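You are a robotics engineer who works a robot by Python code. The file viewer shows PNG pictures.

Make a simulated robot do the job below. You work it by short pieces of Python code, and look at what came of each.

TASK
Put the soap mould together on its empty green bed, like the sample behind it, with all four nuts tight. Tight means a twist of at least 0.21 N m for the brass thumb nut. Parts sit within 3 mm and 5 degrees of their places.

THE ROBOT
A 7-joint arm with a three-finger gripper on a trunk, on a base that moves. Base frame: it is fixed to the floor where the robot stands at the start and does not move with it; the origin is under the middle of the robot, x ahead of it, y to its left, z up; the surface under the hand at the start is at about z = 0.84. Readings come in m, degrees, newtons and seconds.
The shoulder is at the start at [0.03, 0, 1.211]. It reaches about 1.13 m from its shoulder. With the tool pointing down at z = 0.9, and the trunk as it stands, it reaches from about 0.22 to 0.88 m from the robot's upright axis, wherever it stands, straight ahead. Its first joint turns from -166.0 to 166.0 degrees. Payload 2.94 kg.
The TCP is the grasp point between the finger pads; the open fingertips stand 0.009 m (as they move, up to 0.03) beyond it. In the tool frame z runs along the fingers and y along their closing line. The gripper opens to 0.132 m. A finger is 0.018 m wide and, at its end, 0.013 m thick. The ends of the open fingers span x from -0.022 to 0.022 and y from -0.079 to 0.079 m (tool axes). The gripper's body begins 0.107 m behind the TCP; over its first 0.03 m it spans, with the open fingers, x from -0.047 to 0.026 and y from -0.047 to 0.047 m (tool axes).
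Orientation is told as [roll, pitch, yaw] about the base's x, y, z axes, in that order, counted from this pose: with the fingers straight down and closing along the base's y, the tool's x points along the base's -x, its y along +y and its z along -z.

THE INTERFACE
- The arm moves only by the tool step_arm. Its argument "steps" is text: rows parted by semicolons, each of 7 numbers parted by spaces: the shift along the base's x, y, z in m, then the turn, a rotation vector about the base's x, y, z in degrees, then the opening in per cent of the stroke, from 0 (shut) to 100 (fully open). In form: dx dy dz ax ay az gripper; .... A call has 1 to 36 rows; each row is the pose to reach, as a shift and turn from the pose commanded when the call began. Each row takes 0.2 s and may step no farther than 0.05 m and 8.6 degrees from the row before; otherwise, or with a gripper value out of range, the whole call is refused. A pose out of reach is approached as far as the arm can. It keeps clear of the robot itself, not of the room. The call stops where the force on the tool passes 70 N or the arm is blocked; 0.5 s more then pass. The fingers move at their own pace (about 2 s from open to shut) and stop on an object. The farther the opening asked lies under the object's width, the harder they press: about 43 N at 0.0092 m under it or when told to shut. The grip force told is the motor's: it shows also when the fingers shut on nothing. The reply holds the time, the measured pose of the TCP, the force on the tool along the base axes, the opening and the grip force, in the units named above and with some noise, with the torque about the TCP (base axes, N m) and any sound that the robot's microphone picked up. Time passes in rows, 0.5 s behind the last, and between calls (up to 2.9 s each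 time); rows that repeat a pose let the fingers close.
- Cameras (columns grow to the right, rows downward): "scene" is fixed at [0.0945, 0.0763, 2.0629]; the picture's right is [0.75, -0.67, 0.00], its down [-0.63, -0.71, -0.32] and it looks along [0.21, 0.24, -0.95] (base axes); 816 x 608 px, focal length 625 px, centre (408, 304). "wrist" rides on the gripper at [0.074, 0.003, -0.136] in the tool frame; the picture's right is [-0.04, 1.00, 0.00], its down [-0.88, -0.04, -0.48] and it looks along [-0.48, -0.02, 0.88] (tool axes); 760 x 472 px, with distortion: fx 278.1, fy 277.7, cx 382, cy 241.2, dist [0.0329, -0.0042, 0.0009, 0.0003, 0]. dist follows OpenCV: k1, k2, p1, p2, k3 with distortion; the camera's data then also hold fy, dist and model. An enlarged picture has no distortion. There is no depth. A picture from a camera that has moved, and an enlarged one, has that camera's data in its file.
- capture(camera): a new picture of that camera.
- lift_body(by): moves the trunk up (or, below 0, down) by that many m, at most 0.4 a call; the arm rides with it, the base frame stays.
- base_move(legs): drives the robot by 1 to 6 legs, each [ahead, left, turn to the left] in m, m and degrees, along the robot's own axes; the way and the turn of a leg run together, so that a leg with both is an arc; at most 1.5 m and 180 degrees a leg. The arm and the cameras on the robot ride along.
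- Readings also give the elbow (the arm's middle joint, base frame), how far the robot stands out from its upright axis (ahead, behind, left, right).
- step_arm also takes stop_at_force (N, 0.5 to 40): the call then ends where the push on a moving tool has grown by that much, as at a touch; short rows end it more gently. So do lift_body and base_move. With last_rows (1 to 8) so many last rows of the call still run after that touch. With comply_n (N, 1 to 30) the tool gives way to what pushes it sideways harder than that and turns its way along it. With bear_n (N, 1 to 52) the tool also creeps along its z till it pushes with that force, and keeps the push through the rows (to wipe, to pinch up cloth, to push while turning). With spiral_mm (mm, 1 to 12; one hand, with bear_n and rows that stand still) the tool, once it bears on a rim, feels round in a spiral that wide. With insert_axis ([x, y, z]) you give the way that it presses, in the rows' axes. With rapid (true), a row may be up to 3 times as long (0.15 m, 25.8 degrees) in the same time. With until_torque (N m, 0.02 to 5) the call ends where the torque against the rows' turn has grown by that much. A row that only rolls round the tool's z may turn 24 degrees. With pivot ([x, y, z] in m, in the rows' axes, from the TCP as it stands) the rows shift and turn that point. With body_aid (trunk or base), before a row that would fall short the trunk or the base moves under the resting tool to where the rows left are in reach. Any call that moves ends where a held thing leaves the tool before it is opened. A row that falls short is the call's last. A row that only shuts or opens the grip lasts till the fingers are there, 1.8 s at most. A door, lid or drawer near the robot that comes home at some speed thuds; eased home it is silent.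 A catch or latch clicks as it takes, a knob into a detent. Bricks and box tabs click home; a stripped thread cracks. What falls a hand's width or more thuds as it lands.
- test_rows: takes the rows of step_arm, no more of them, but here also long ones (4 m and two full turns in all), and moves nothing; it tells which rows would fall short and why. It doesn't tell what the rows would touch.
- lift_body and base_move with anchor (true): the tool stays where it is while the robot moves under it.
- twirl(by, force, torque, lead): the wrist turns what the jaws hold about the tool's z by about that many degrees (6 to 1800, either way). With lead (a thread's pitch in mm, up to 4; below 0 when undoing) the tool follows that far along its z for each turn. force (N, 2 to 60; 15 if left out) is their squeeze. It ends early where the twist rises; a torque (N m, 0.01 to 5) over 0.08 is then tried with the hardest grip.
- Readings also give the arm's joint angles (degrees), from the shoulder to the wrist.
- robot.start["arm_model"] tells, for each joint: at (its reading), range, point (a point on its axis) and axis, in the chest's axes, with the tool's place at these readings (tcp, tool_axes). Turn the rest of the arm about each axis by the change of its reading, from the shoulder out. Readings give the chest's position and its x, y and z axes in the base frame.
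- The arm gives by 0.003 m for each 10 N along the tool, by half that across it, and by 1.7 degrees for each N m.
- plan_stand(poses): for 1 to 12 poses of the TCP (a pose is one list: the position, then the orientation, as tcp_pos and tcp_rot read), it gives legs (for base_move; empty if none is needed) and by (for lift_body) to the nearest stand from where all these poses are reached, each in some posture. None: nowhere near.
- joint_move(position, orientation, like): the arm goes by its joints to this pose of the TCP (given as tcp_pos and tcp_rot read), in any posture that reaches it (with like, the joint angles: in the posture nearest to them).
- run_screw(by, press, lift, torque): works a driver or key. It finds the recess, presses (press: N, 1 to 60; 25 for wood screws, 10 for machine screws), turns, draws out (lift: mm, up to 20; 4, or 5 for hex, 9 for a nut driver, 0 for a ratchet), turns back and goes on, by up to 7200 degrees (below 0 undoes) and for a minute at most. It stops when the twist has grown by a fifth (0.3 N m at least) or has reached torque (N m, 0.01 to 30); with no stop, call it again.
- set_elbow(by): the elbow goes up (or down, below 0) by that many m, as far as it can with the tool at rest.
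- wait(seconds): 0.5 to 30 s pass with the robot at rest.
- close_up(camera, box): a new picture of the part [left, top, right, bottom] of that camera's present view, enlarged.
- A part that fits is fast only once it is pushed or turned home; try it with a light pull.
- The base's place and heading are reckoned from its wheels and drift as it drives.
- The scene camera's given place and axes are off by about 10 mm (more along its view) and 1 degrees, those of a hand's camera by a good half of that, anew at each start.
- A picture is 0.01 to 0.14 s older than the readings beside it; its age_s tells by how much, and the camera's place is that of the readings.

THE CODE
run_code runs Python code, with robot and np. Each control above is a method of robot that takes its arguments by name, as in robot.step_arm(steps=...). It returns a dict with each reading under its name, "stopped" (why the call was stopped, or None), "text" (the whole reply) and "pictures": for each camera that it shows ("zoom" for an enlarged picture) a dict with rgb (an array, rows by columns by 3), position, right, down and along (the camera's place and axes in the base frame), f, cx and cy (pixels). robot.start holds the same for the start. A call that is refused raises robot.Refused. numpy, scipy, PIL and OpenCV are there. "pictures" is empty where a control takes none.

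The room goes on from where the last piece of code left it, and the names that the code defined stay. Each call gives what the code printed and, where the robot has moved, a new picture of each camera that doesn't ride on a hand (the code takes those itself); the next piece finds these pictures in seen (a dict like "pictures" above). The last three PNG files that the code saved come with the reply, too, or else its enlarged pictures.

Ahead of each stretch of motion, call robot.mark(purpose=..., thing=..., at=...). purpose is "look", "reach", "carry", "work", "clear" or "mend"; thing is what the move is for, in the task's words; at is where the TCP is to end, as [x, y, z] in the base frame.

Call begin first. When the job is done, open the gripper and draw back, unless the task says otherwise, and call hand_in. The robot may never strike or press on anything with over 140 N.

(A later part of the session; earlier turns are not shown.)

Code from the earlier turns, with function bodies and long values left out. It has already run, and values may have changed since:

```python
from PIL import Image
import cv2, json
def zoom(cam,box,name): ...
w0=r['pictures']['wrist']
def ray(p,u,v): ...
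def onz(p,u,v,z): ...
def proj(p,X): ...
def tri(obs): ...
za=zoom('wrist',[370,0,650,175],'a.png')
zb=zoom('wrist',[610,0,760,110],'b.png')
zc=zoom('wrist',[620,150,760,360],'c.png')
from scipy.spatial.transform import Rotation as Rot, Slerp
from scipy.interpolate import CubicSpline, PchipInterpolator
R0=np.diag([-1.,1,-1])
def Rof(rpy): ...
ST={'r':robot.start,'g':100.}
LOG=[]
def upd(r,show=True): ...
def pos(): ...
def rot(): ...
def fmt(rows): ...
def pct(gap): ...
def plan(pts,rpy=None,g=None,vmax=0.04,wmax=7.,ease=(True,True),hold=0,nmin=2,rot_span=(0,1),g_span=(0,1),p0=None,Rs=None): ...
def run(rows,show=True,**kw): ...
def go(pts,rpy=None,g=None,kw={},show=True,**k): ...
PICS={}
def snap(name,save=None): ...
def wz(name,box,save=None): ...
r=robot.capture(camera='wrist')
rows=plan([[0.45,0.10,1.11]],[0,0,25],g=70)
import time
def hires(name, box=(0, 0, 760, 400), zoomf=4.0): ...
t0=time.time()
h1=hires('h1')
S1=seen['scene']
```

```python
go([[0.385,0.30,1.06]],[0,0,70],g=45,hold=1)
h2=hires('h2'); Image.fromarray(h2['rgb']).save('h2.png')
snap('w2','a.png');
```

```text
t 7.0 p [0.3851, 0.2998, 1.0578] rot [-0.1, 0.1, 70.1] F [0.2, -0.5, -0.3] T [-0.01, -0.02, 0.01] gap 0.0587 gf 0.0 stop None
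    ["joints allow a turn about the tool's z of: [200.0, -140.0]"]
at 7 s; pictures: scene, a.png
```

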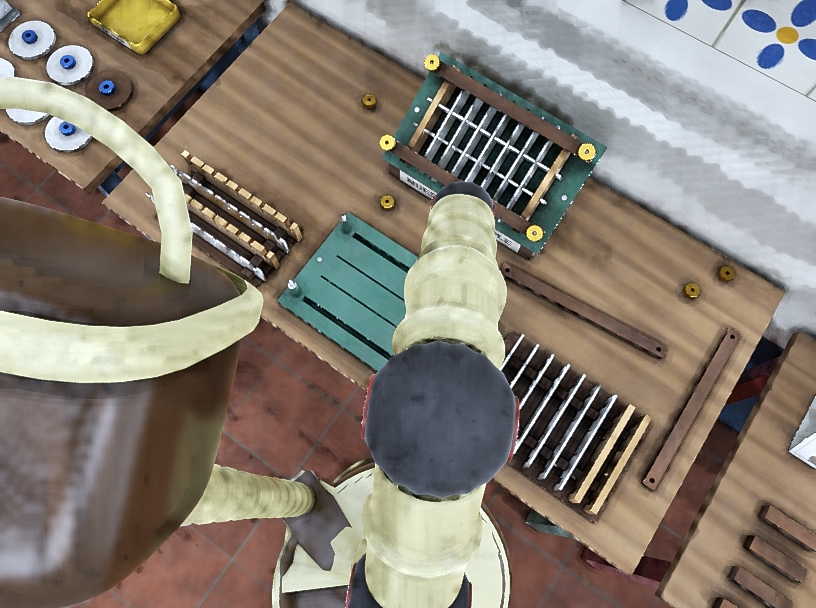

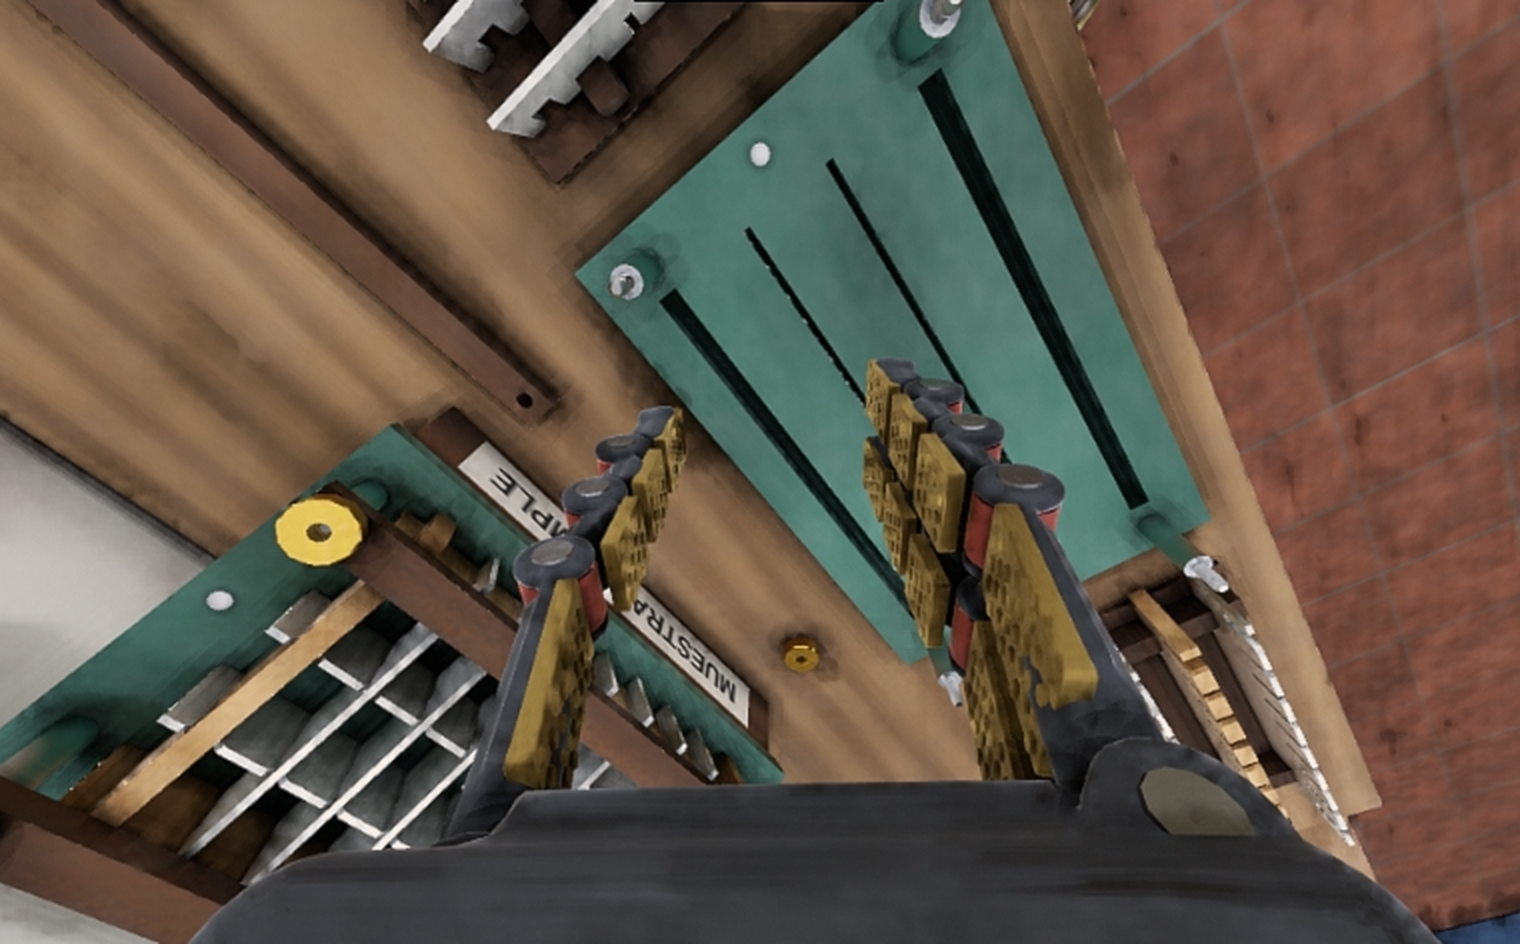

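View /workdir/runs/start0/h2.png

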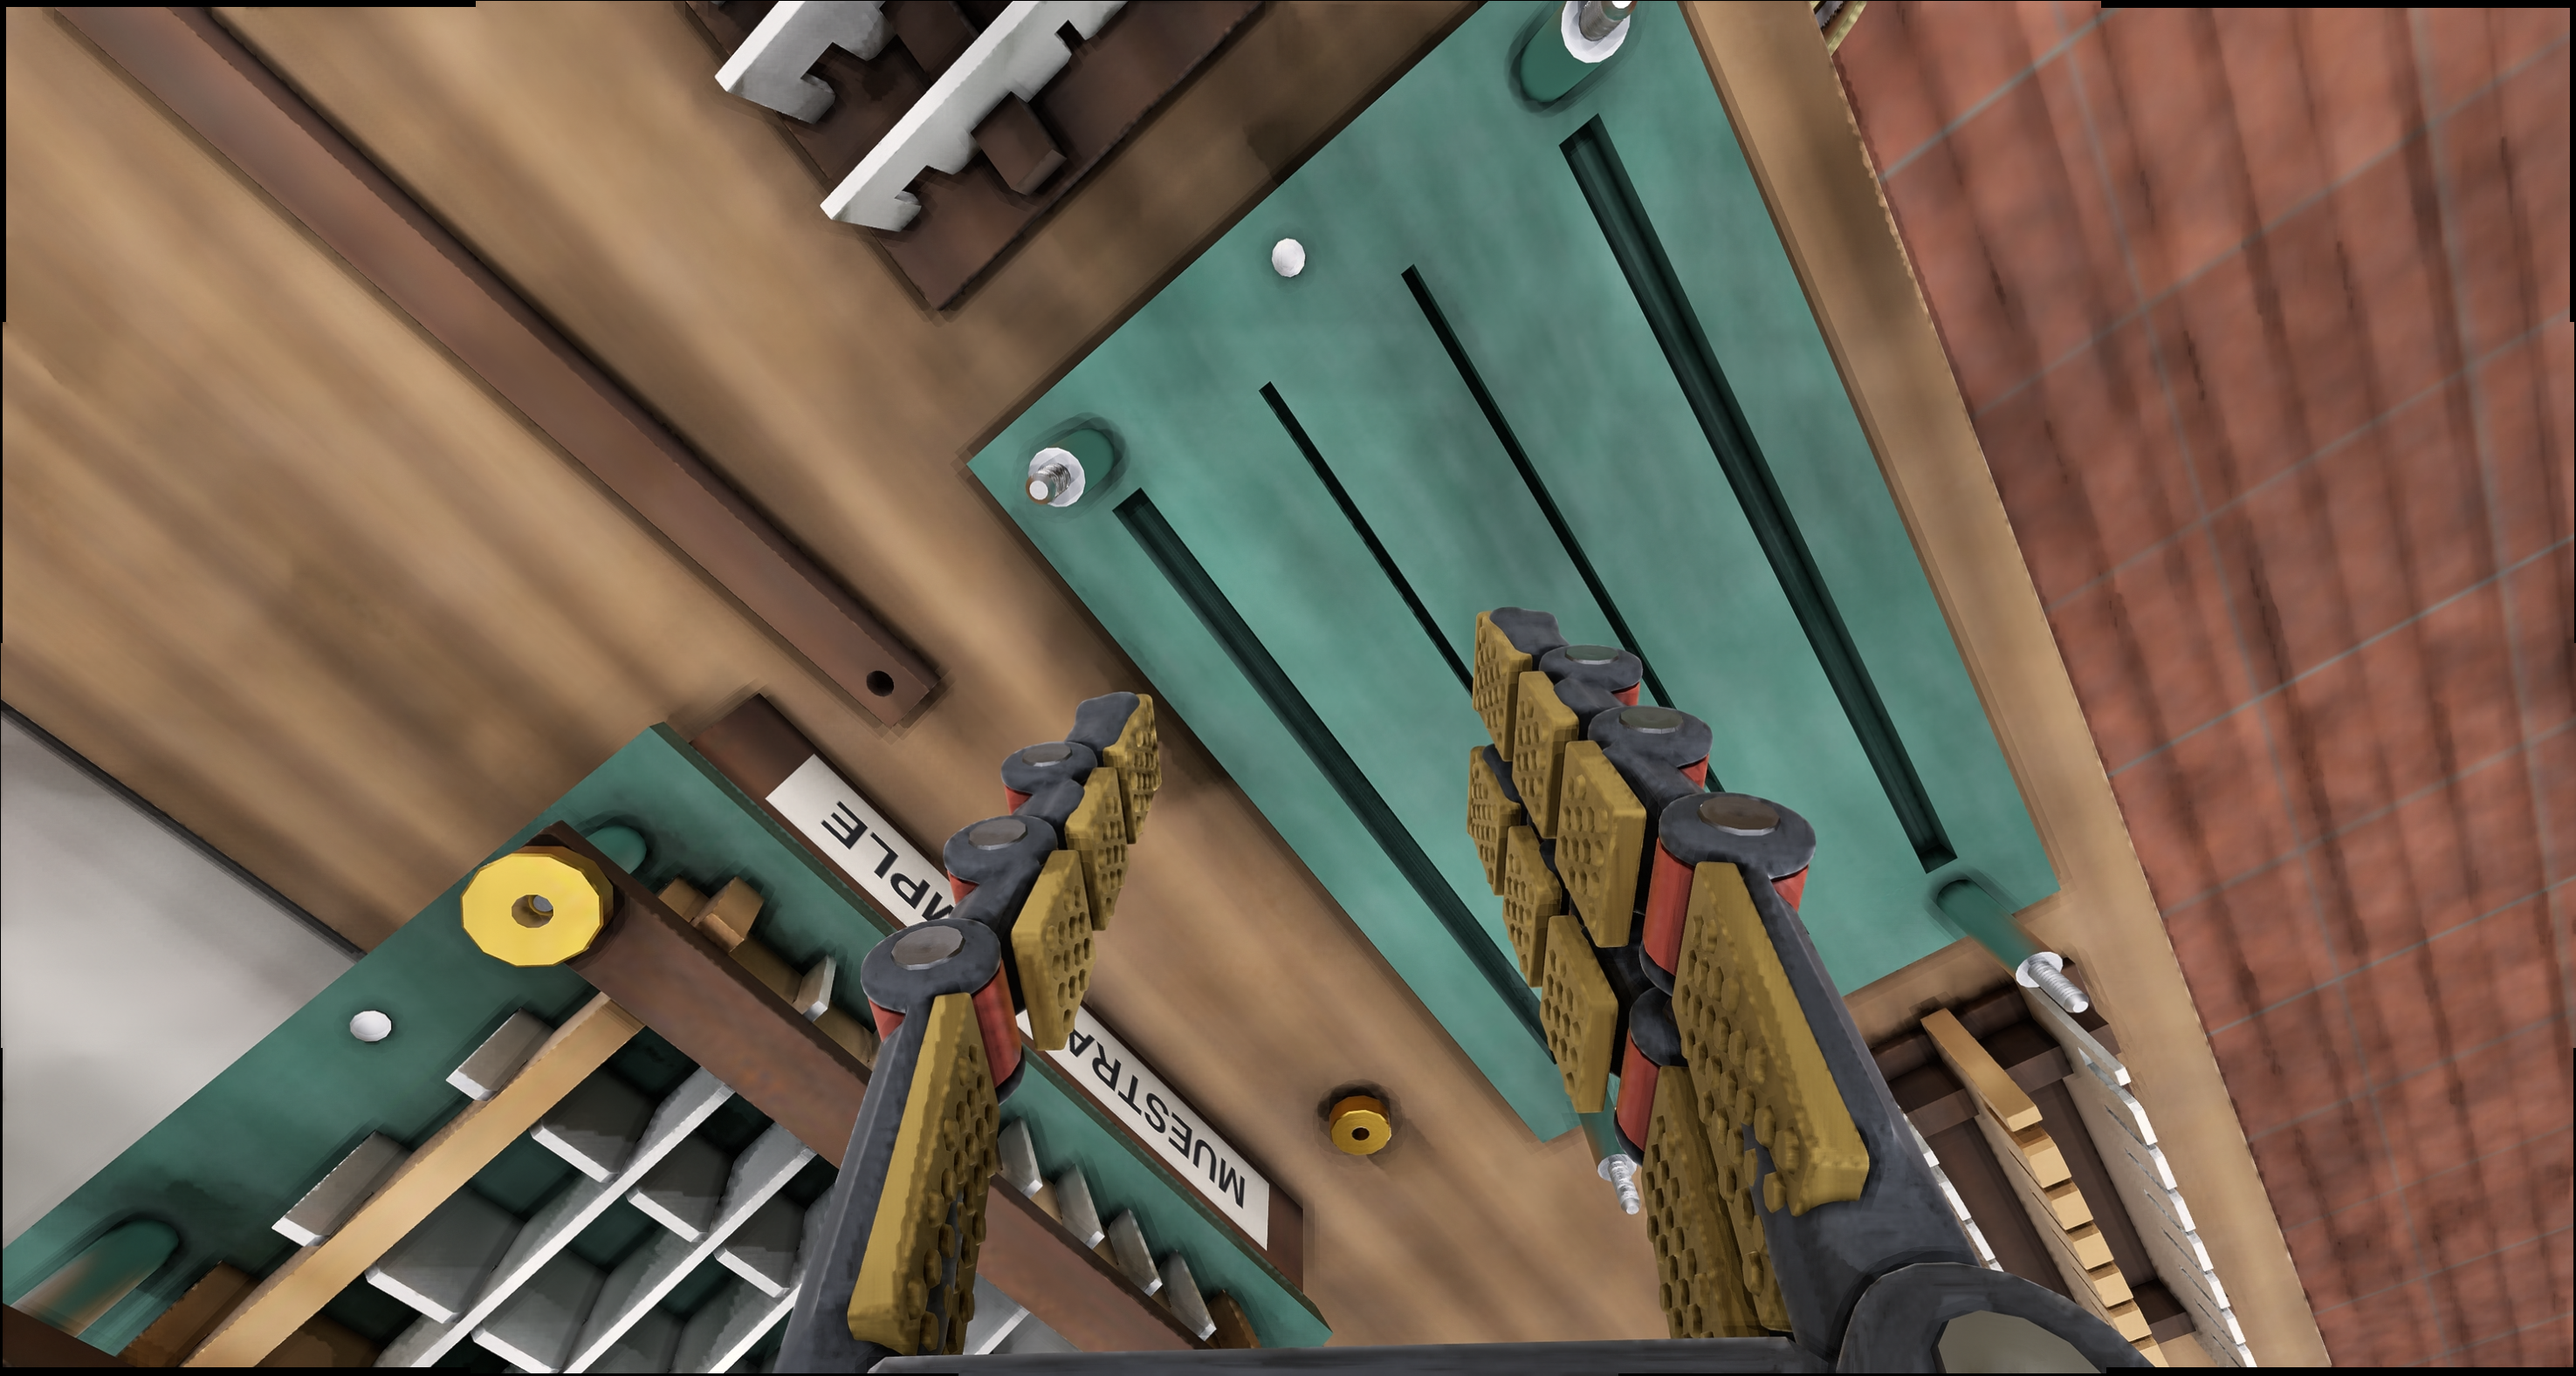

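```python
go([[0.31,0.58,1.02]],[0,0,103.2],g=25,hold=2)
h3=hires('h3'); Image.fromarray(h3['rgb']).save('h3.png')
```

```text
t 9.5 p [0.3121, 0.5793, 1.021] rot [0.3, 0.0, 102.7] F [0.2, -0.5, 0.3] T [-0.01, 0.01, 0.03] gap 0.0325 gf 0.1 stop None
    ['mean force: [-0.16, 0.42, 0.3]', "joints allow a turn about the tool's z of: [210.0, -130.0]"]
at 9 s; pictures: scene
```

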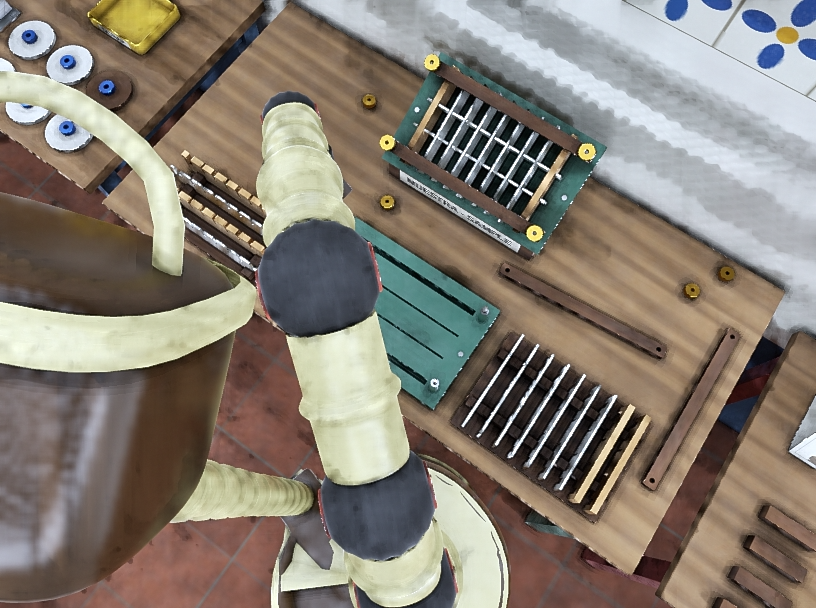

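View /workdir/runs/start0/h3.png

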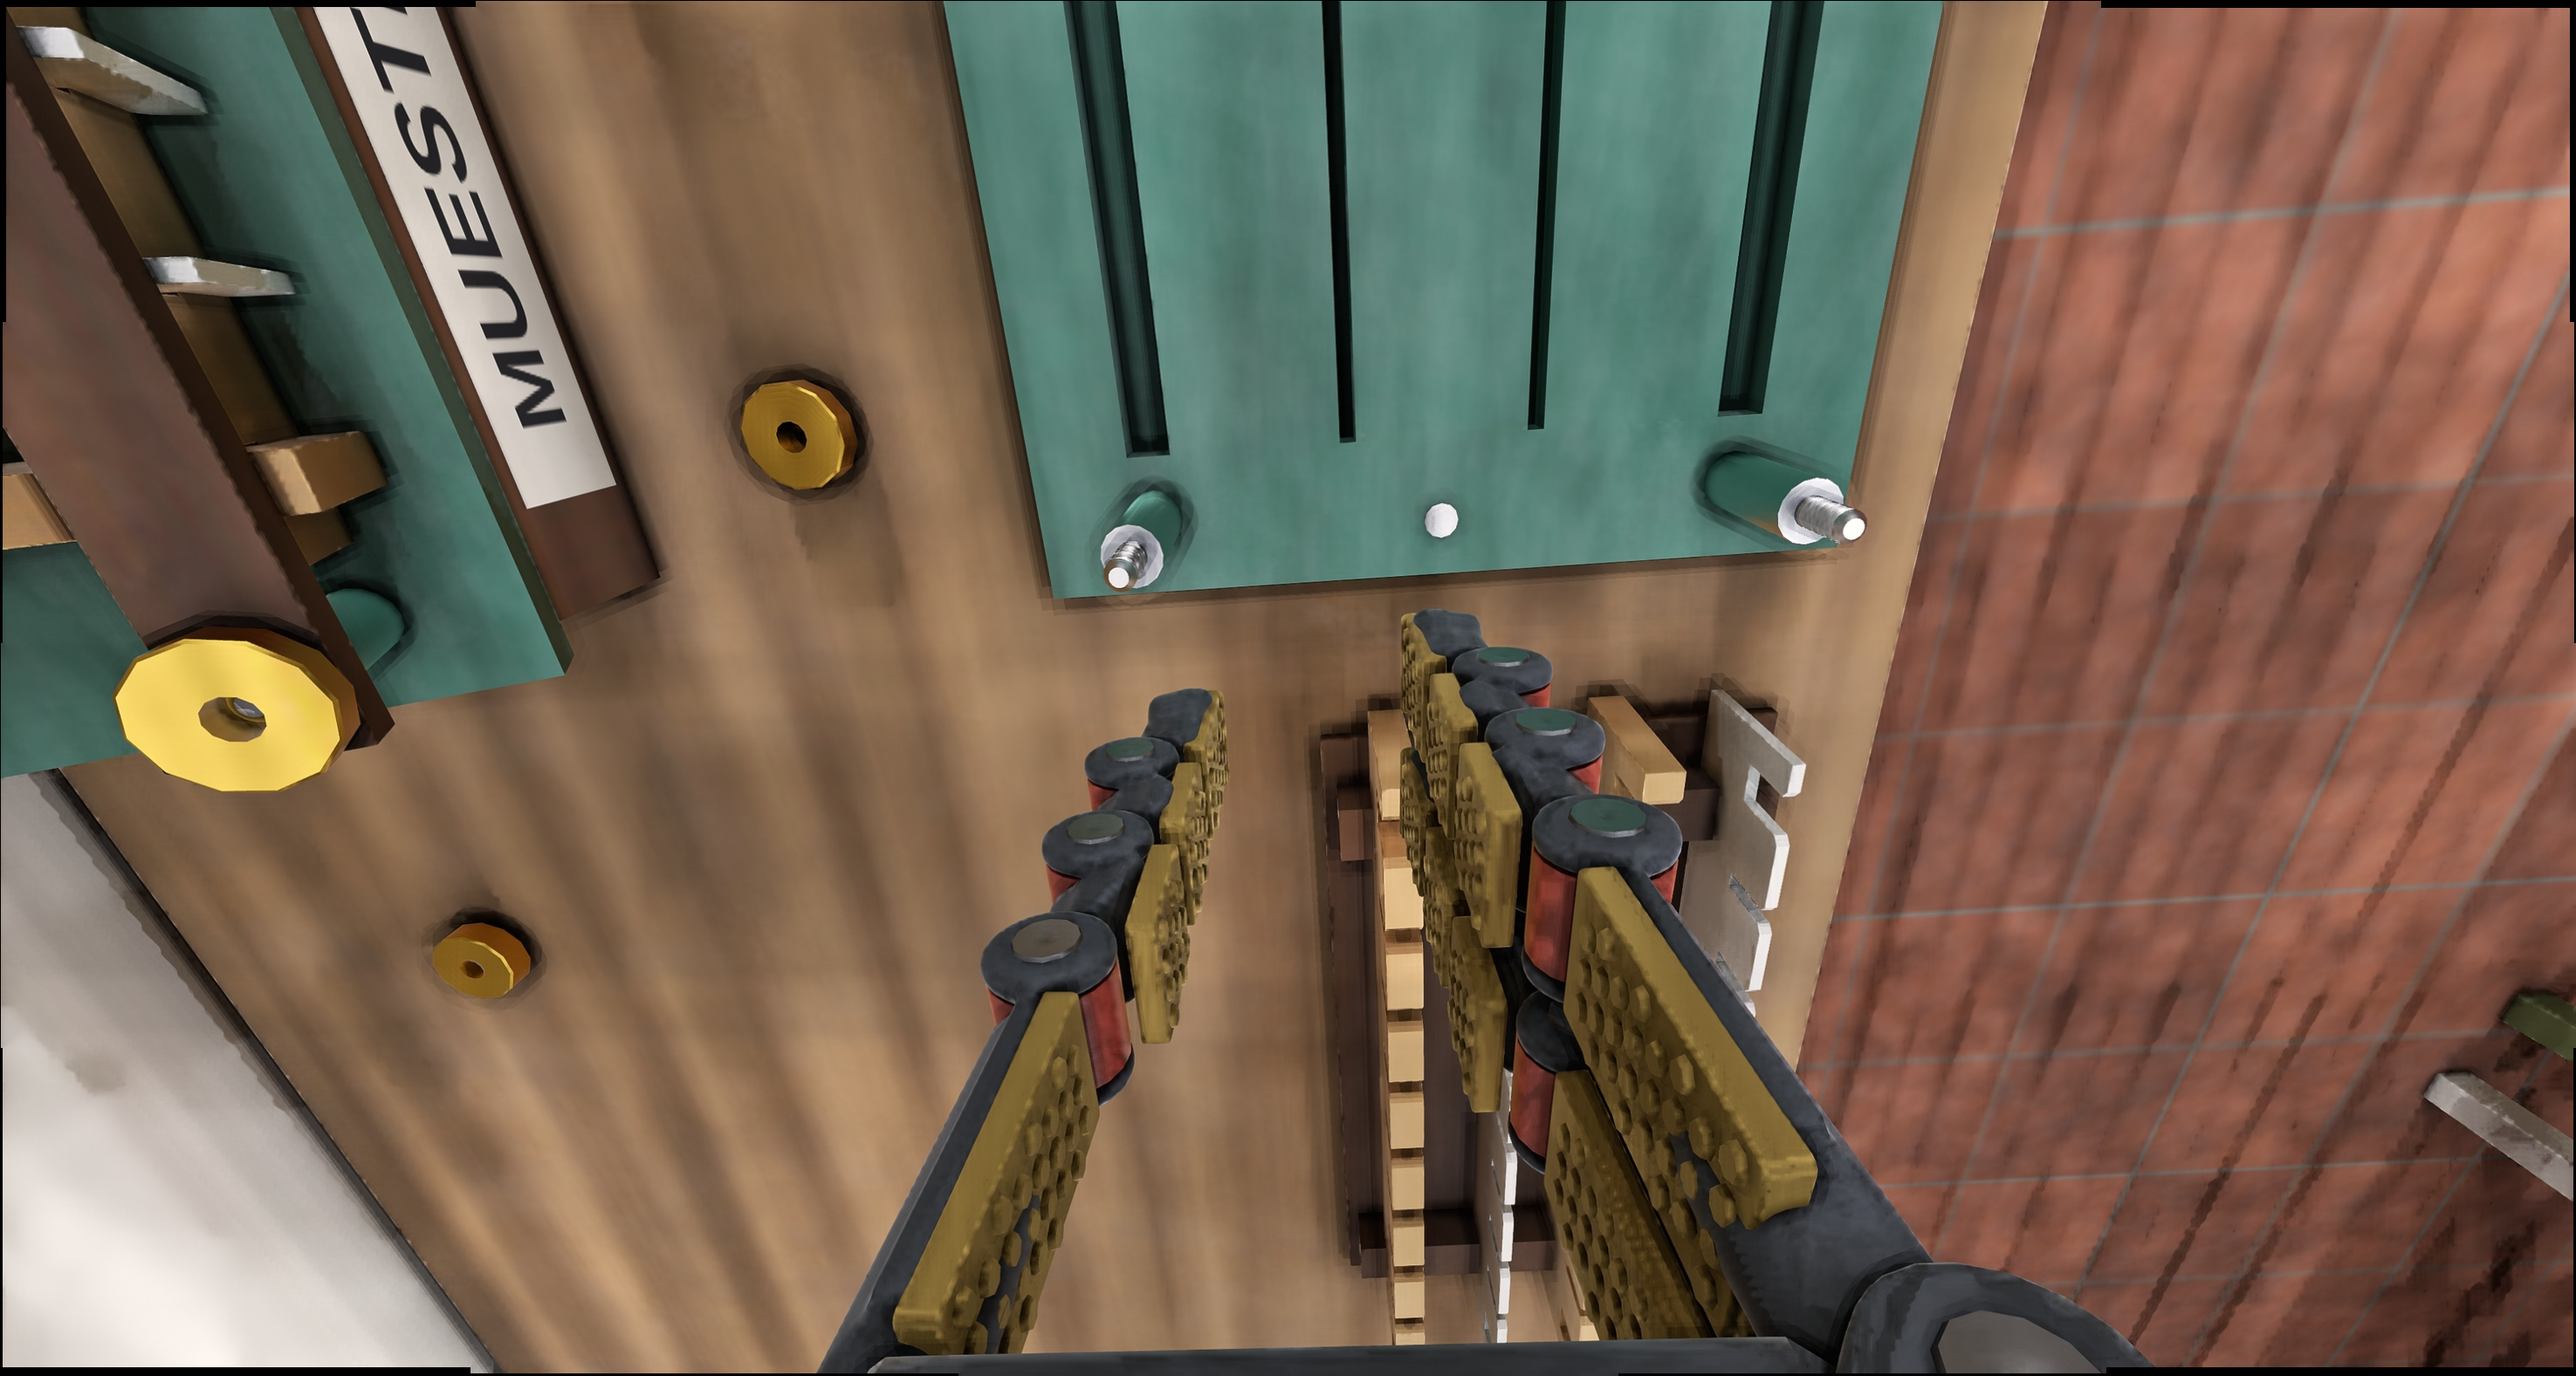

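```python
from scipy.optimize import least_squares
OBS=[]
def add(view,d,scale=1.,sig=1.):
    for n,(u,v) in d.items():
        OBS.append((view,n,(u+.5)*scale-.5,(v+.5)*scale-.5,sig))
SC=2951/2576
add('h1',dict(g4Rf=(1849,167),g3Rn=(1790,331),g3Rf=(1785,345),g3Ln=(2547,466),g3Lf=(2539,477),g2Rn=(1736,487),g2Rf=(1731,499),g2Ln=(2446,605),g2Lf=(2438,615),g1Rn=(1688,624),g1Ln=(2356,727),g1Lf=(2338,752),d2=(1699,408),d1=(2547,553),c1=(2378,822),st3=(1928,95),nut2=(2172,926),b2n=(527,223),b2f=(673,981),b1R=(875,829),SNR=(1621,1143),SNL=(2456,1241),SD=(1511,1270)),SC)
add('h2',dict(g4Rn=(1598,114),g4Rf=(1559,146),g4Ln=(1957,858),g4Lf=(1927,874),g3Rn=(1413,264),g3Rf=(1401,274),g2Rn=(1270,381),g2Rf=(1259,391),g1Rn=(1141,488),g1Rf=(1112,511),d2=(1288,258),c2=(967,463),c1=(1545,1143),st2=(1038,490),st4=(2081,1006),st1=(1633,1209),nut2=(1360,1134),b1L=(880,684),SNR=(532,911),SD=(370,1026)),SC)
add('h3',dict(g1Lf=(1127,458),g1Ln=(1169,455),g2Lf=(1340,443),g2Ln=(1356,442),g3Lf=(1528,430),g3Ln=(1544,429),g4Lf=(1718,417),g4Ln=(1762,413),d1=(1441,520),c1=(1054,599),st1=(1119,578),st4=(1854,528),nut2=(791,437),SNL=(232,719)),SC)
add('w0',dict(b2n=(732,217),b2f=(833,561),b1L=(1339,302)),0.5,0.6)
add('w0b',dict(g2Rn=(469,49),g2Rf=(465,67),st2=(603,278),c2=(278,429)))
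add('w0c',dict(SD=(605,261),SNR=(720,121),b1R=(62,162)))
def camR(p): return np.array([p['right'],p['down'],p['along']]).T
def orth(M):
    U,_,V=np.linalg.svd(M); return U@V
def corr(p,c,dv=np.zeros(6)):
    # c: shift (camera axes), turn (camera axes); dv: reading noise of this view (base axes)
    R=orth(camR(p)); q=dict(p)
    q['position']=np.array(p['position'])+R@c[:3]+dv[:3]
    R2=Rot.from_rotvec(dv[3:]).as_matrix()@R@Rot.from_rotvec(c[3:6]).as_matrix()
    q['right'],q['down'],q['along']=R2.T
    if len(c)>6:
        q['f']=p['f']*(1+c[6])
        if 'fy' in p: q['fy']=p['fy']*(1+c[6])
    return q
def grp(v): return 'w0' if v.startswith('w0') else v
def BA(sp=0.0003,sr=0.06,sf=1e-5,verbose=True):
    names=sorted({o[1] for o in OBS if len({grp(q[0]) for q in OBS if q[1]==o[1]})>1})
    obs=[o for o in OBS if o[1] in names]
    gs=sorted({grp(o[0]) for o in obs})
    X0=np.array([tri([(PICS[o[0]],o[2],o[3]) for o in obs if o[1]==n])[0] for n in names])
    def res(x,raw=False):
        c=x[:7]; dv=x[7:7+6*len(gs)].reshape(-1,6); X=x[7+6*len(gs):].reshape(-1,3)
        cams={v:corr(PICS[v],c,dv[gs.index(grp(v))]) for v in {o[0] for o in obs}}
        r=np.array([(proj(cams[o[0]],X[names.index(o[1])])[0]-o[2:4])/o[4] for o in obs])
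        if raw: return r
        return np.r_[r.ravel(),c[:3]/0.005,c[3:6]/np.radians(0.7),c[6]/sf,(dv[:,:3]/sp).ravel(),(dv[:,3:]/np.radians(sr)).ravel()]
    s=least_squares(res,np.r_[np.zeros(7+6*len(gs)),X0.ravel()],x_scale=1e-3,loss='soft_l1',f_scale=2)
    x=s.x; r=res(x,True); cov=np.linalg.inv(s.jac.T@s.jac)
    if verbose:
        print('rms',np.sqrt((r**2).mean()),'c mm',x[:3]*1e3,'deg',np.degrees(x[3:6]),'f',x[6],'sd',np.sqrt(np.diag(cov))[:6]*np.r_[[1e3]*3,[57.3]*3])
        for i,g in enumerate(gs): print(g,x[7+6*i:10+6*i]*1e3,np.degrees(x[10+6*i:13+6*i]))
        print([(o[0],o[1],np.round(q,1)) for o,q in zip(obs,r) if np.abs(q).max()>2])
    return x[:7],dict(zip(gs,x[7:7+6*len(gs)].reshape(-1,6))),dict(zip(names,x[7+6*len(gs):].reshape(-1,3)))
CAL,DV,PT=BA()
for n,X in PT.items(): print(n,X)
for n in ['w0','h1','h2','h3']:
    p=PICS[n]; R=Rof(p['rpy']); print(n,R.T@(p['position']-p['tcp']),(R.T@camR(p)).T.ravel())
```

```text
rms 0.3488162403713255 c mm [-2.7741  0.3498  0.2711] deg [ 0.1365 -0.2535 -0.0121] f -3.7970327340870515e-09 sd [1.3274 2.7685 4.4335 0.1262 0.1291 0.1847]
h1 [0.0033 0.0411 0.3283] [ 0.0429 -0.0377  0.0646]
h2 [ 0.0313 -0.0562 -0.2981] [-0.0501  0.0437 -0.0914]
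h3 [-0.0228  0.0287  0.1201] [ 0.01   -0.0114  0.0115]
w0 [-0.0117 -0.0138 -0.1427] [-0.034   0.0004  0.0036]
[]
SD [0.697  0.3013 0.9639]
SNL [0.5068 0.6059 0.993 ]
SNR [0.5868 0.2801 0.9938]
b1L [0.553  0.2858 0.8516]
b1R [ 0.662  -0.0309  0.8498]
b2f [ 0.7911 -0.1095  0.8502]
b2n [ 0.4661 -0.1906  0.8494]
c1 [0.3877 0.5986 0.86  ]
c2 [0.479  0.2312 0.8599]
d1 [0.2761 0.5543 0.8603]
d2 [0.3596 0.218  0.8599]
g1Lf [0.3697 0.5537 0.8591]
g1Ln [0.358  0.5508 0.8589]
g1Rn [0.4299 0.2599 0.86  ]
g2Lf [0.3099 0.5388 0.8591]
g2Ln [0.3055 0.5377 0.8593]
g2Rf [0.3821 0.2478 0.8597]
g2Rn [0.3777 0.2466 0.8601]
g3Lf [0.2576 0.5258 0.8593]
g3Ln [0.2534 0.5247 0.8592]
g3Rf [0.33   0.2348 0.8592]
g3Rn [0.3257 0.2337 0.8593]
g4Lf [0.2055 0.5128 0.8593]
g4Ln [0.1937 0.5096 0.8593]
g4Rf [0.2779 0.2221 0.8594]
nut2 [0.4681 0.5665 0.853 ]
st1 [0.3594 0.5693 0.9297]
st2 [0.4402 0.2439 0.9307]
st4 [0.1951 0.528  0.9298]
w0 [ 0.0719  0.0018 -0.1364] [-0.0412  0.9992 -0.0011 -0.8789 -0.0368 -0.4753 -0.4751 -0.0187  0.8798]
h1 [ 0.0722  0.0013 -0.136 ] [-0.0444  0.999  -0.0007 -0.879  -0.0393 -0.4751 -0.4747 -0.0204  0.8799]
h2 [ 0.0738  0.0023 -0.1369] [-0.0423  0.9992  0.0005 -0.8776 -0.0369 -0.478  -0.4776 -0.0207  0.8783]
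h3 [ 0.0753  0.0028 -0.1363] [-0.0409  0.9992 -0.0004 -0.8785 -0.0361 -0.4762 -0.4759 -0.0191  0.8793]
at 9 s; pictures: none, as the robot has not moved
```

```python
for i in range(3):
    r=upd(robot.wait(seconds=0.5)); p=robot.capture(camera='wrist')['pictures']['wrist']
    R=rot(); print('  cam',p['position'],R.T@(p['position']-pos()),r['chest position'],r['joint angles'])
print(h3['position'],h3['right'],p['right'])
```

```text
t 10.0 p [0.3124, 0.5795, 1.0207] rot [0.3, 0.0, 102.7] F [0.8, -0.5, 0.6] T [-0.01, -0.02, -0.01] gap 0.0325 gf 0.0 stop None
    ['mean force: [0.03, 0.03, 0.09]']
  cam [0.3269 0.5054 1.157 ] [ 0.0755  0.0029 -0.1363] [0.0034, 0.0048, 1.2101] [-63.9, 27.1, 20.7, 82.7, 0.4, 49.3, -39.2]
t 10.5 p [0.3124, 0.5794, 1.0208] rot [0.3, 0.0, 102.7] F [0.0, -0.4, -0.3] T [-0.02, -0.02, 0.0] gap 0.0325 gf 0.1 stop None
    ['mean force: [-0.22, -0.21, -0.16]']
  cam [0.3269 0.5054 1.1571] [ 0.0754  0.0028 -0.1363] [0.0034, 0.0047, 1.2101] [-63.9, 27.1, 20.7, 82.7, 0.4, 49.3, -39.2]
t 11.0 p [0.3124, 0.5794, 1.0208] rot [0.3, 0.0, 102.7] F [0.8, 0.0, 0.3] T [0.03, 0.01, 0.0] gap 0.0325 gf 0.1 stop None
    ['mean force: [-0.13, -0.03, 0.34]']
  cam [0.3269 0.5053 1.1571] [ 0.0755  0.0029 -0.1363] [0.0034, 0.0047, 1.2101] [-63.9, 27.1, 20.7, 82.7, 0.4, 49.3, -39.2]
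[0.3266 0.5054 1.1573] [-0.9837 -0.1798  0.0056] [-0.9838 -0.1794  0.0054]
at 11 s; pictures: scene
```

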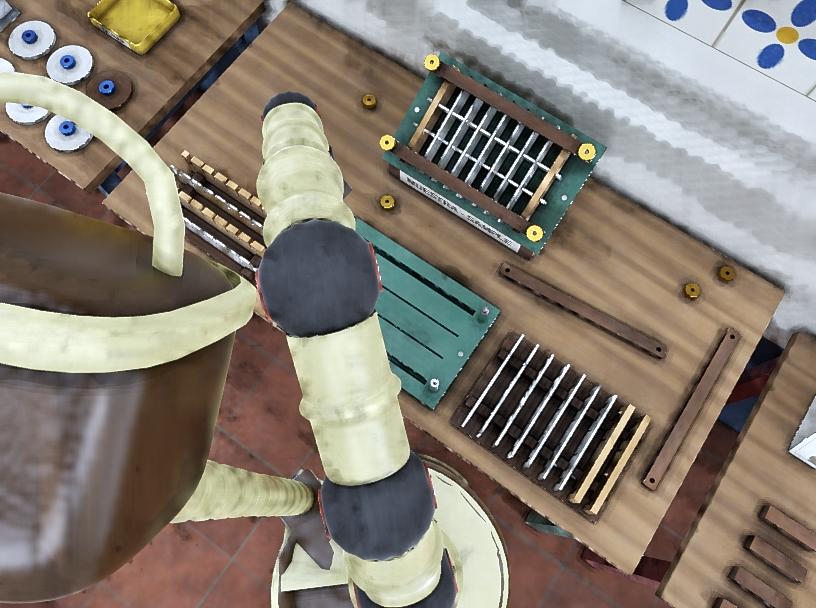

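```python
# camera in the tool frame
Rtc=orth(np.mean([Rof(PICS[n]['rpy']).T@camR(corr(PICS[n],CAL)) for n in ['w0','h1','h2','h3']],0))
ptc=np.mean([Rof(PICS[n]['rpy']).T@(corr(PICS[n],CAL)['position']-PICS[n]['tcp']) for n in ['w0','h1','h2','h3']],0)
print(ptc,Rtc.T)
def toolcam(p):
    q=dict(p); q['position']=ptc; q['right'],q['down'],q['along']=Rtc.T; return q
def onplane(p,u,v,n,d0):
    o,d=ray(p,u,v); n=np.array(n,float); return o+d*(d0-o@n)/(d@n)
def D(u,v): return ((u+.5)*SC-.5,(v+.5)*SC-.5)
for nm,gap,l,r1,r2 in [('h1',.0924,(1054,712),(1579,620),(1565,758)),('h2',.0587,(1152,697),(1477,614),(1471,749)),('h3',.0325,(1223,693),(1402,617),(1400,752))]:
    q=toolcam(PICS[nm])
    print(nm,gap/2,onplane(q,*D(*l),[1,0,0],.009),onplane(q,*D(*r1),[1,0,0],.022),onplane(q,*D(*r2),[1,0,0],-.004))
def crop(p,box,name,s=2,gamma=1.):
    l,t,r,b=[int(x) for x in box]
    im=p['rgb'][max(t,0):b,max(l,0):r]
    if gamma!=1: im=(255*(im/255.)**gamma).astype(np.uint8)
    Image.fromarray(im).resize((int(im.shape[1]*s),int(im.shape[0]*s)),Image.LANCZOS).save(name)
crop(h3,(1200,660,2150,1300),'a.png',1.5)
crop(h2,(2100,1050,2700,1577),'b.png',2)
th=np.arctan2(*(PT['g3Lf']-PT['g3Rf'])[[1,0]]);print(np.degrees(th),np.degrees(np.arctan2(*(PT['g2Ln']-PT['g2Rn'])[[1,0]])))
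YAW=np.degrees(th)-90
U=np.array([np.cos(np.radians(YAW)),np.sin(np.radians(YAW)),0]);V=np.array([-U[1],U[0],0]);Z=np.array([0,0,1.])
C0=np.mean([PT[k] for k in ['g2Lf','g2Ln','g2Rf','g2Rn','g3Lf','g3Ln','g3Rf','g3Rn']],0);print(C0)
B=np.array([U,V,Z])
def tob(X): return (np.array(X)-C0)@B.T
def frb(x): return C0+np.array(x)@B
for n,X in PT.items(): print(n,np.round(tob(X)*1e3,1))
```

```text
[ 0.073  -0.0007 -0.1363] [[-0.0441  0.999   0.0036]
 [-0.8797 -0.0371 -0.4741]
 [-0.4735 -0.0241  0.8805]]
h1 0.0462 [ 0.009  -0.0485  0.0303] [0.022  0.0462 0.0308] [-0.004   0.0457  0.0297]
h2 0.02935 [ 0.009  -0.0312  0.036 ] [0.022  0.0294 0.037 ] [-0.004   0.0291  0.0355]
h3 0.01625 [ 0.009  -0.0178  0.0366] [0.022  0.0158 0.0371] [-0.004   0.0154  0.0354]
103.97772968935641 103.92038636858744
[0.3177 0.3862 0.8594]
SD [ 347.5 -174.   104.5]
SNL [236.6 167.5 133.6]
SNR [ 235.5 -168.   134.4]
b1L [ 204.1 -154.3   -7.8]
b1R [ 233.3 -488.    -9.6]
b2f [ 339.6 -595.4   -9.2]
b2n [   4.7 -595.6  -10. ]
c1 [119.2 189.2   0.6]
c2 [ 119.1 -189.4    0.5]
d1 [  0.2 173.2   0.9]
d2 [   0.  -173.4    0.5]
g1Lf [ 90.9 150.   -0.3]
g1Ln [ 78.8 150.   -0.5]
g1Rn [  78.4 -149.7    0.6]
g2Lf [ 29.2 149.9  -0.3]
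g2Ln [ 24.8 149.9  -0.1]
g2Rf [  29.  -149.8    0.3]
g2Rn [  24.5 -150.     0.7]
g3Lf [-24.7 150.   -0.1]
g3Ln [-29.  149.9  -0.2]
g3Rf [ -24.7 -149.9   -0.2]
g3Rn [ -29.1 -149.9   -0.1]
g4Lf [-78.3 150.   -0.1]
g4Ln [-90.6 149.7  -0.1]
g4Rf [ -78.3 -149.6   -0. ]
nut2 [189.4 138.6  -6.4]
st1 [ 84.7 167.6  70.3]
st2 [  84.4 -167.7   71.3]
st4 [-84.8 167.2  70.4]
at 11 s; pictures: a.png, b.png
```

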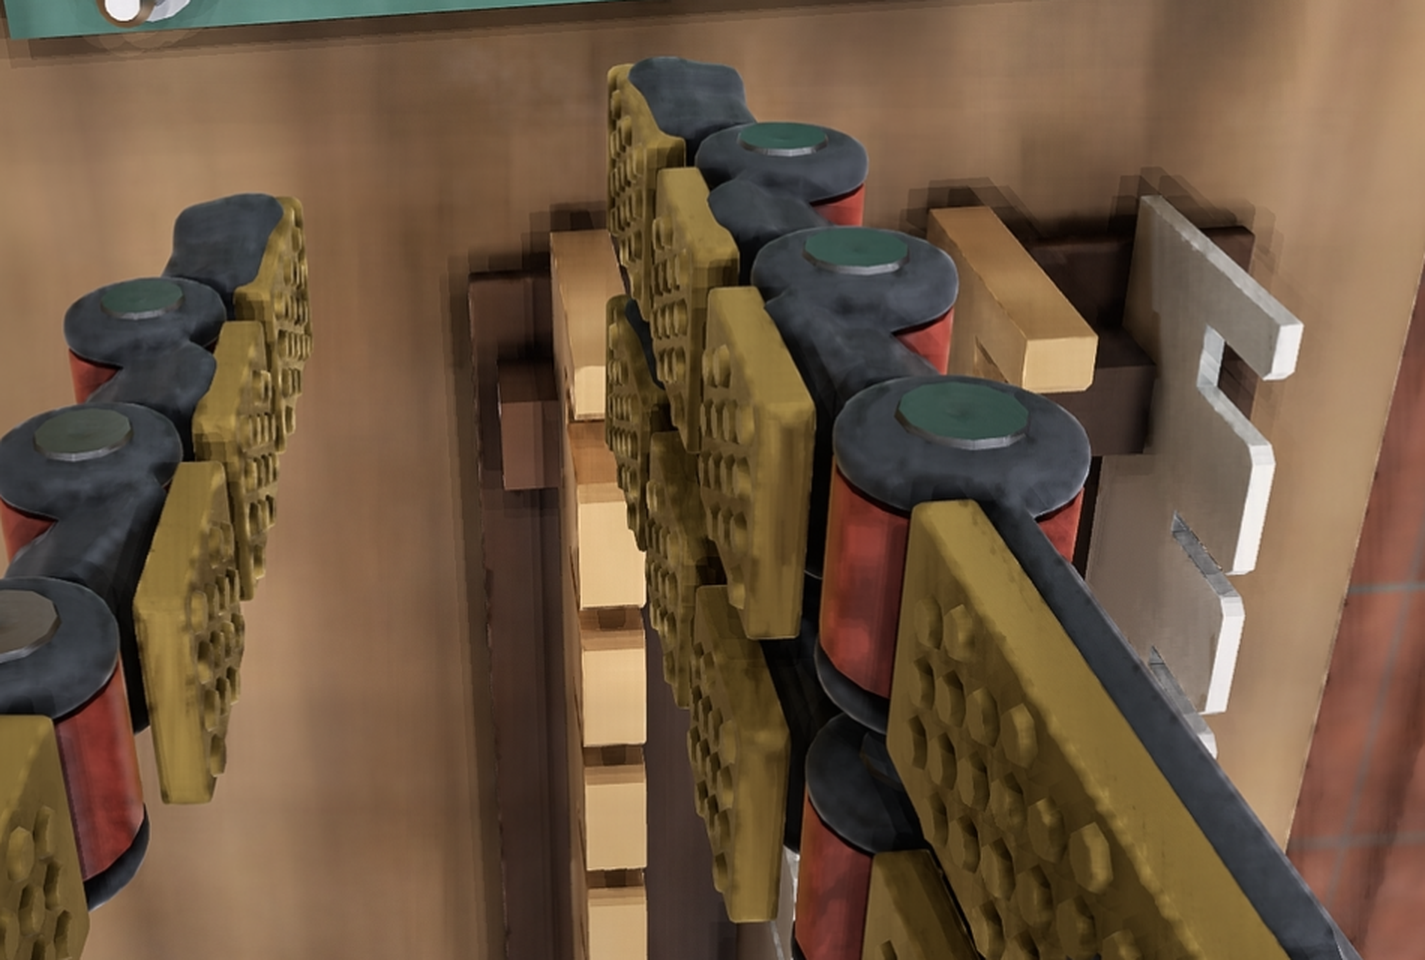

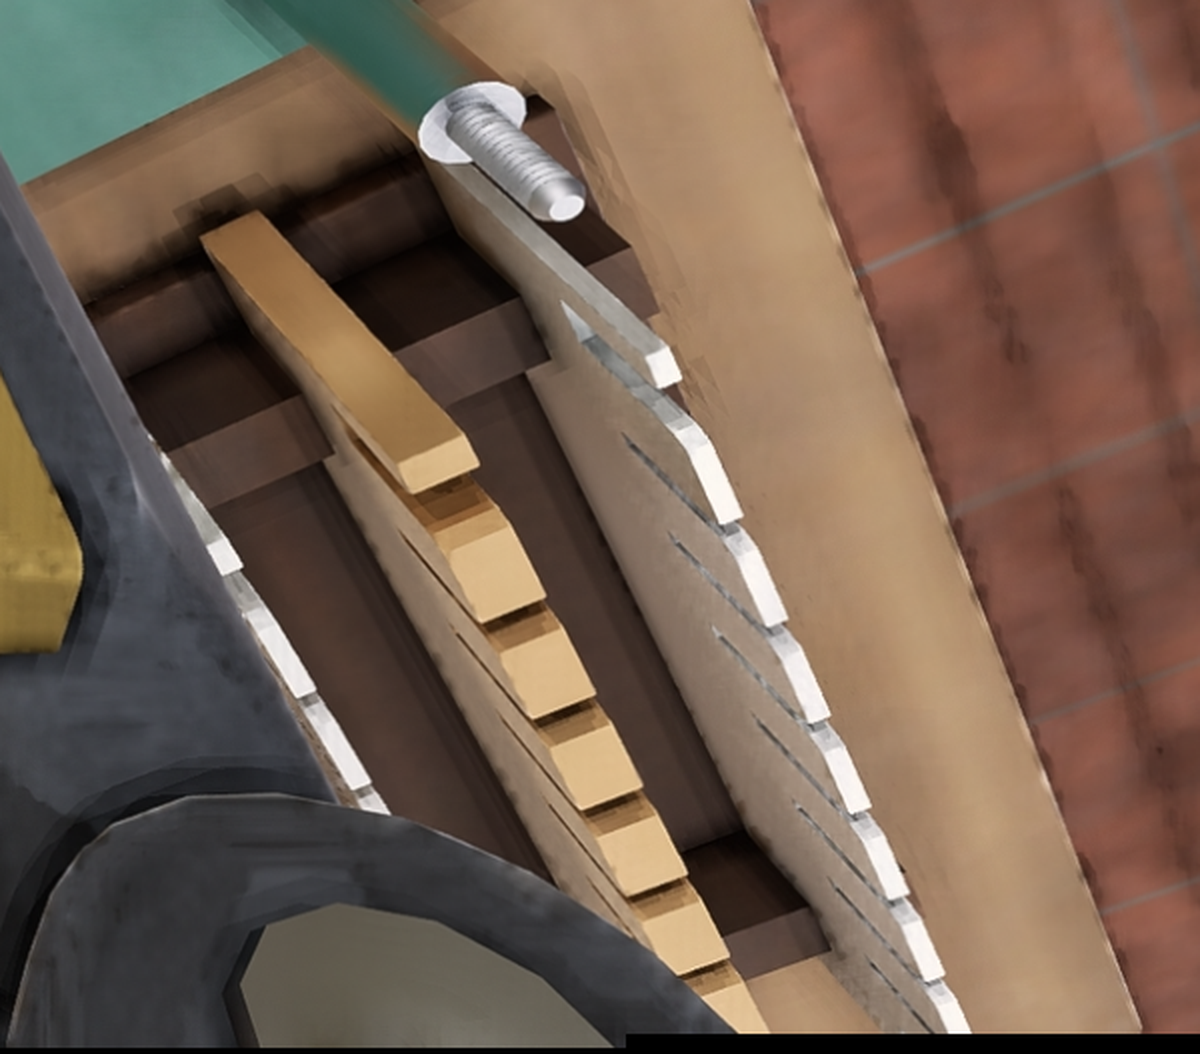

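```python
def cv_(n): return corr(PICS[n],CAL,DV.get(grp(n),np.zeros(6)))
def cr(o,s,u,v): return (o[0]+(u+.5)/s-.5,o[1]+(v+.5)/s-.5)
A=lambda u,v:(cv_('h3'),)+cr((1200,660),1.5,u,v)
Bb=lambda u,v:(cv_('h2'),)+cr((2100,1050),2,u,v)
for n,a,b in [('w2tf',(1027,340),(398,461)),('w2tn',(1096,336),(465,433)),('w2bf',(928,210),(200,237)),('w2bn',(990,207),(259,211)),('s2tf',(1280,326),(645,357)),('s2tn',(1302,324),(669,347)),('s2notch',(1173,517),(622,434))]:
    X,r=tri([A(*a),Bb(*b)]); print(n,np.round(tob(X)*1e3,1),r)
# finger pads in tool frame
q=toolcam(h3)
for n,(u,v),x in [('distal tip',(609,68),.022),('distal root',(650,148),.022),('mid tip',(657,172),.022),('mid root',(700,265),.022),('prox tip',(708,292),.022),('prox root',(752,408),.022),('back tip',(738,72),.022),('joint1 outer',(868,160),.022),('joint2 outer',(957,283),.022),('joint3 outer',(1090,455),.022)]:
    print(n,onplane(q,*cr((1200,660),1.5,u,v),[1,0,0],x))
```

```text
w2tf [-53.  239.3  45. ] [array([0.8, 0.2]), array([-0.7, -0. ])]
w2tn [-64.4 239.2  45.2] [array([0.9, 0.2]), array([-0.7, -0. ])]
w2bf [-52.5 239.2 -15.8] [array([0.3, 0.1]), array([-0.3,  0. ])]
w2bn [-64.3 239.1 -15.1] [array([-0.5, -0.1]), array([ 0.5, -0. ])]
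s2tf [-94.3 239.1  45.7] [array([0., 0.]), array([-0., -0.])]
s2tn [-98.1 239.   45.7] [array([0.6, 0.2]), array([-0.5, -0. ])]
s2notch [-94.4 291.8  20.1] [array([-0.2, -0.1]), array([0.2, 0. ])]
distal tip [0.022  0.0158 0.0381]
distal root [0.022  0.0172 0.0118]
mid tip [0.022  0.017  0.0053]
mid root [ 0.022   0.0178 -0.0162]
prox tip [ 0.022   0.0177 -0.0214]
prox root [ 0.022   0.0178 -0.0402]
back tip [0.022  0.0289 0.0347]
joint1 outer [0.022  0.0359 0.0061]
joint2 outer [ 0.022   0.0362 -0.0215]
joint3 outer [ 0.022   0.037  -0.0479]
at 11 s; pictures: none, as the robot has not moved
```

```python
Rtc0=orth(np.mean([Rof(PICS[n]['rpy']).T@camR(PICS[n]) for n in ['w0','h1','h2','h3']],0))
DT=np.array([-0.0023,-0.0027,0.])
def BA(sp=0.0003,sr=0.06,verbose=True):
    names=sorted({o[1] for o in OBS if len({grp(q[0]) for q in OBS if q[1]==o[1]})>1})
    obs=[o for o in OBS if o[1] in names]
    gs=sorted({grp(o[0]) for o in obs})
    X0=np.array([tri([(PICS[o[0]],o[2],o[3]) for o in obs if o[1]==n])[0] for n in names])
    def res(x,raw=False):
        c=x[:6]; dv=x[6:6+6*len(gs)].reshape(-1,6); X=x[6+6*len(gs):].reshape(-1,3)
        cams={v:corr(PICS[v],c,dv[gs.index(grp(v))]) for v in {o[0] for o in obs}}
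        r=np.array([(proj(cams[o[0]],X[names.index(o[1])])[0]-o[2:4])/o[4] for o in obs])
        if raw: return r
        return np.r_[r.ravel(),(Rtc0@c[:3]-DT)/[.001,.0007,.002],c[3:6]/np.radians(0.7),(dv[:,:3]/sp).ravel(),(dv[:,3:]/np.radians(sr)).ravel()]
    s=least_squares(res,np.r_[np.zeros(6+6*len(gs)),X0.ravel()],x_scale=1e-3,loss='soft_l1',f_scale=2)
    x=s.x; r=res(x,True)
    if verbose:
        print('rms',np.sqrt((r**2).mean()),'c mm (tool)',Rtc0@x[:3]*1e3,'deg',np.degrees(x[3:6]))
        for i,g in enumerate(gs): print(g,x[6+6*i:9+6*i]*1e3,np.degrees(x[9+6*i:12+6*i]))
    return x[:6],dict(zip(gs,x[6:6+6*len(gs)].reshape(-1,6))),dict(zip(names,x[6+6*len(gs):].reshape(-1,3)))
CAL,DV,PT=BA()
Rtc=orth(np.mean([Rof(PICS[n]['rpy']).T@camR(corr(PICS[n],CAL)) for n in ['w0','h1','h2','h3']],0))
ptc=np.array([0.0717,0.0003,-0.1363])
def setbed():
    global YAW,U,V,C0,B
    d=sum(PT[a]-PT[b] for a,b in [('g3Lf','g3Rf'),('g3Ln','g3Rn'),('g2Lf','g2Rf'),('g2Ln','g2Rn'),('g1Ln','g1Rn'),('g4Lf','g4Rf')])
    YAW=np.degrees(np.arctan2(d[1],d[0]))-90
    U=np.array([np.cos(np.radians(YAW)),np.sin(np.radians(YAW)),0]);V=np.array([-U[1],U[0],0])
    C0=np.mean([PT[k] for k in ['g2Lf','g2Ln','g2Rf','g2Rn','g3Lf','g3Ln','g3Rf','g3Rn']],0); B=np.array([U,V,Z]); print(YAW,C0,d[2]/6)
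setbed()
def camtool(p):
    R=camR(p)@Rtc.T; return np.array(p['position'])-R@ptc,R
def rpyof(R): return Rot.from_matrix(R@R0.T).as_euler('xyz',degrees=True)
for n in ['w0','h1','h2','h3']:
    t,R=camtool(cv_(n)); print(n,(t-PICS[n]['tcp'])*1e3,rpyof(R)-PICS[n]['rpy'])
for nm,gap,l,r1,r2 in [('h1',.0924,(1054,712),(1579,620),(1565,758)),('h3',.0325,(1223,693),(1402,617),(1400,752))]:
    q=toolcam(PICS[nm])
    print(nm,gap/2,onplane(q,*D(*l),[1,0,0],.009),onplane(q,*D(*r1),[1,0,0],.022),onplane(q,*D(*r2),[1,0,0],-.004))
for n,a,b in [('w2tf',(1027,340),(398,461)),('w2tn',(1096,336),(465,433))]:
    X,r=tri([A(*a),Bb(*b)]); print(n,np.round(tob(X)*1e3,1),r)
for u,v in [(584,608),(645,604),(586,745),(645,742),(587,870),(645,867)]: print(np.round(tob(onz(*A(u,v),C0[2]+.0455))*1e3,1))
```

```text
rms 0.3505736183733267 c mm (tool) [-1.7386 -2.7113 -0.0124] deg [ 0.1772 -0.1661 -0.1109]
h1 [-0.1006  0.0782  0.3523] [ 0.0433 -0.0183  0.0768]
h2 [ 0.0646 -0.0999 -0.3157] [-0.0481  0.0434 -0.0879]
h3 [-0.0044  0.0382  0.119 ] [ 0.0128 -0.0166  0.0122]
w0 [ 0.0395 -0.0172 -0.1452] [-0.0369 -0.0124 -0.0057]
14.08030495952886 [0.3175 0.3874 0.8589] 0.00033689951810387625
w0 [ 1.4468 -1.1848 -0.1118] [0.003  0.0382 0.0502]
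h1 [ 1.6733 -0.8707  0.0108] [ 0.0519  0.0335 -0.0464]
h2 [ 0.8719 -0.6191  0.352 ] [-0.0343 -0.057  -0.0966]
h3 [ 0.5216 -1.6997  0.1319] [-0.0199 -0.0114  0.0881]
h1 0.0462 [ 0.009  -0.0463  0.0271] [0.022  0.0464 0.0273] [-0.004   0.0464  0.0275]
h3 0.01625 [ 0.009  -0.0162  0.0335] [0.022  0.0167 0.0334] [-0.004   0.0165  0.0329]
w2tf [-53.1 239.3  45.5] [array([0.7, 0.2]), array([-0.6, -0. ])]
w2tn [-64.5 239.3  45.7] [array([0.8, 0.2]), array([-0.7, -0. ])]
[ 22.2 288.5  45.5]
[ 11.  288.4  45.5]
[ 22.4 320.2  45.5]
[ 11.1 320.2  45.5]
[ 22.8 351.9  45.5]
[ 11.2 351.9  45.5]
at 11 s; pictures: none, as the robot has not moved
```

```python
OFF=np.array([0.0005,-0.0015,0.0001])   # camera-based TCP minus the reading
T=frb([0.0168,0.3888,0.0455+0.033+0.028])-OFF; print(T)
mid=pos()*0.35+T*0.65; mid[2]=1.0
go([mid,T],[0,0,YAW+90],g=pct(0.031),hold=2)
h4=hires('h4',box=(190,0,570,400)); Image.fromarray(h4['rgb']).save('h.png')
t,R=camtool(corr(h4,CAL)); print(tob(t)*1e3,rpyof(R),(t-pos())*1e3,h4['rgb'].shape)
```

```text
[0.2387 0.7701 0.9653]
t 13.1 p [0.2367, 0.769, 0.9656] rot [-0.1, 0.0, 104.2] F [0.0, 0.4, -0.3] T [0.02, 0.01, 0.01] gap 0.0303 gf 0.0 stop None
    ['mean force: [0.07, 0.12, 0.12]', "joints allow a turn about the tool's z of: [200.0, -140.0]"]
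[ 16.2996 388.2435 107.6921] [ -0.127    0.1725 104.2097] [ 2.1858 -1.0931  0.9989] (1577, 1508, 3)
at 13 s; pictures: scene, h.png
```

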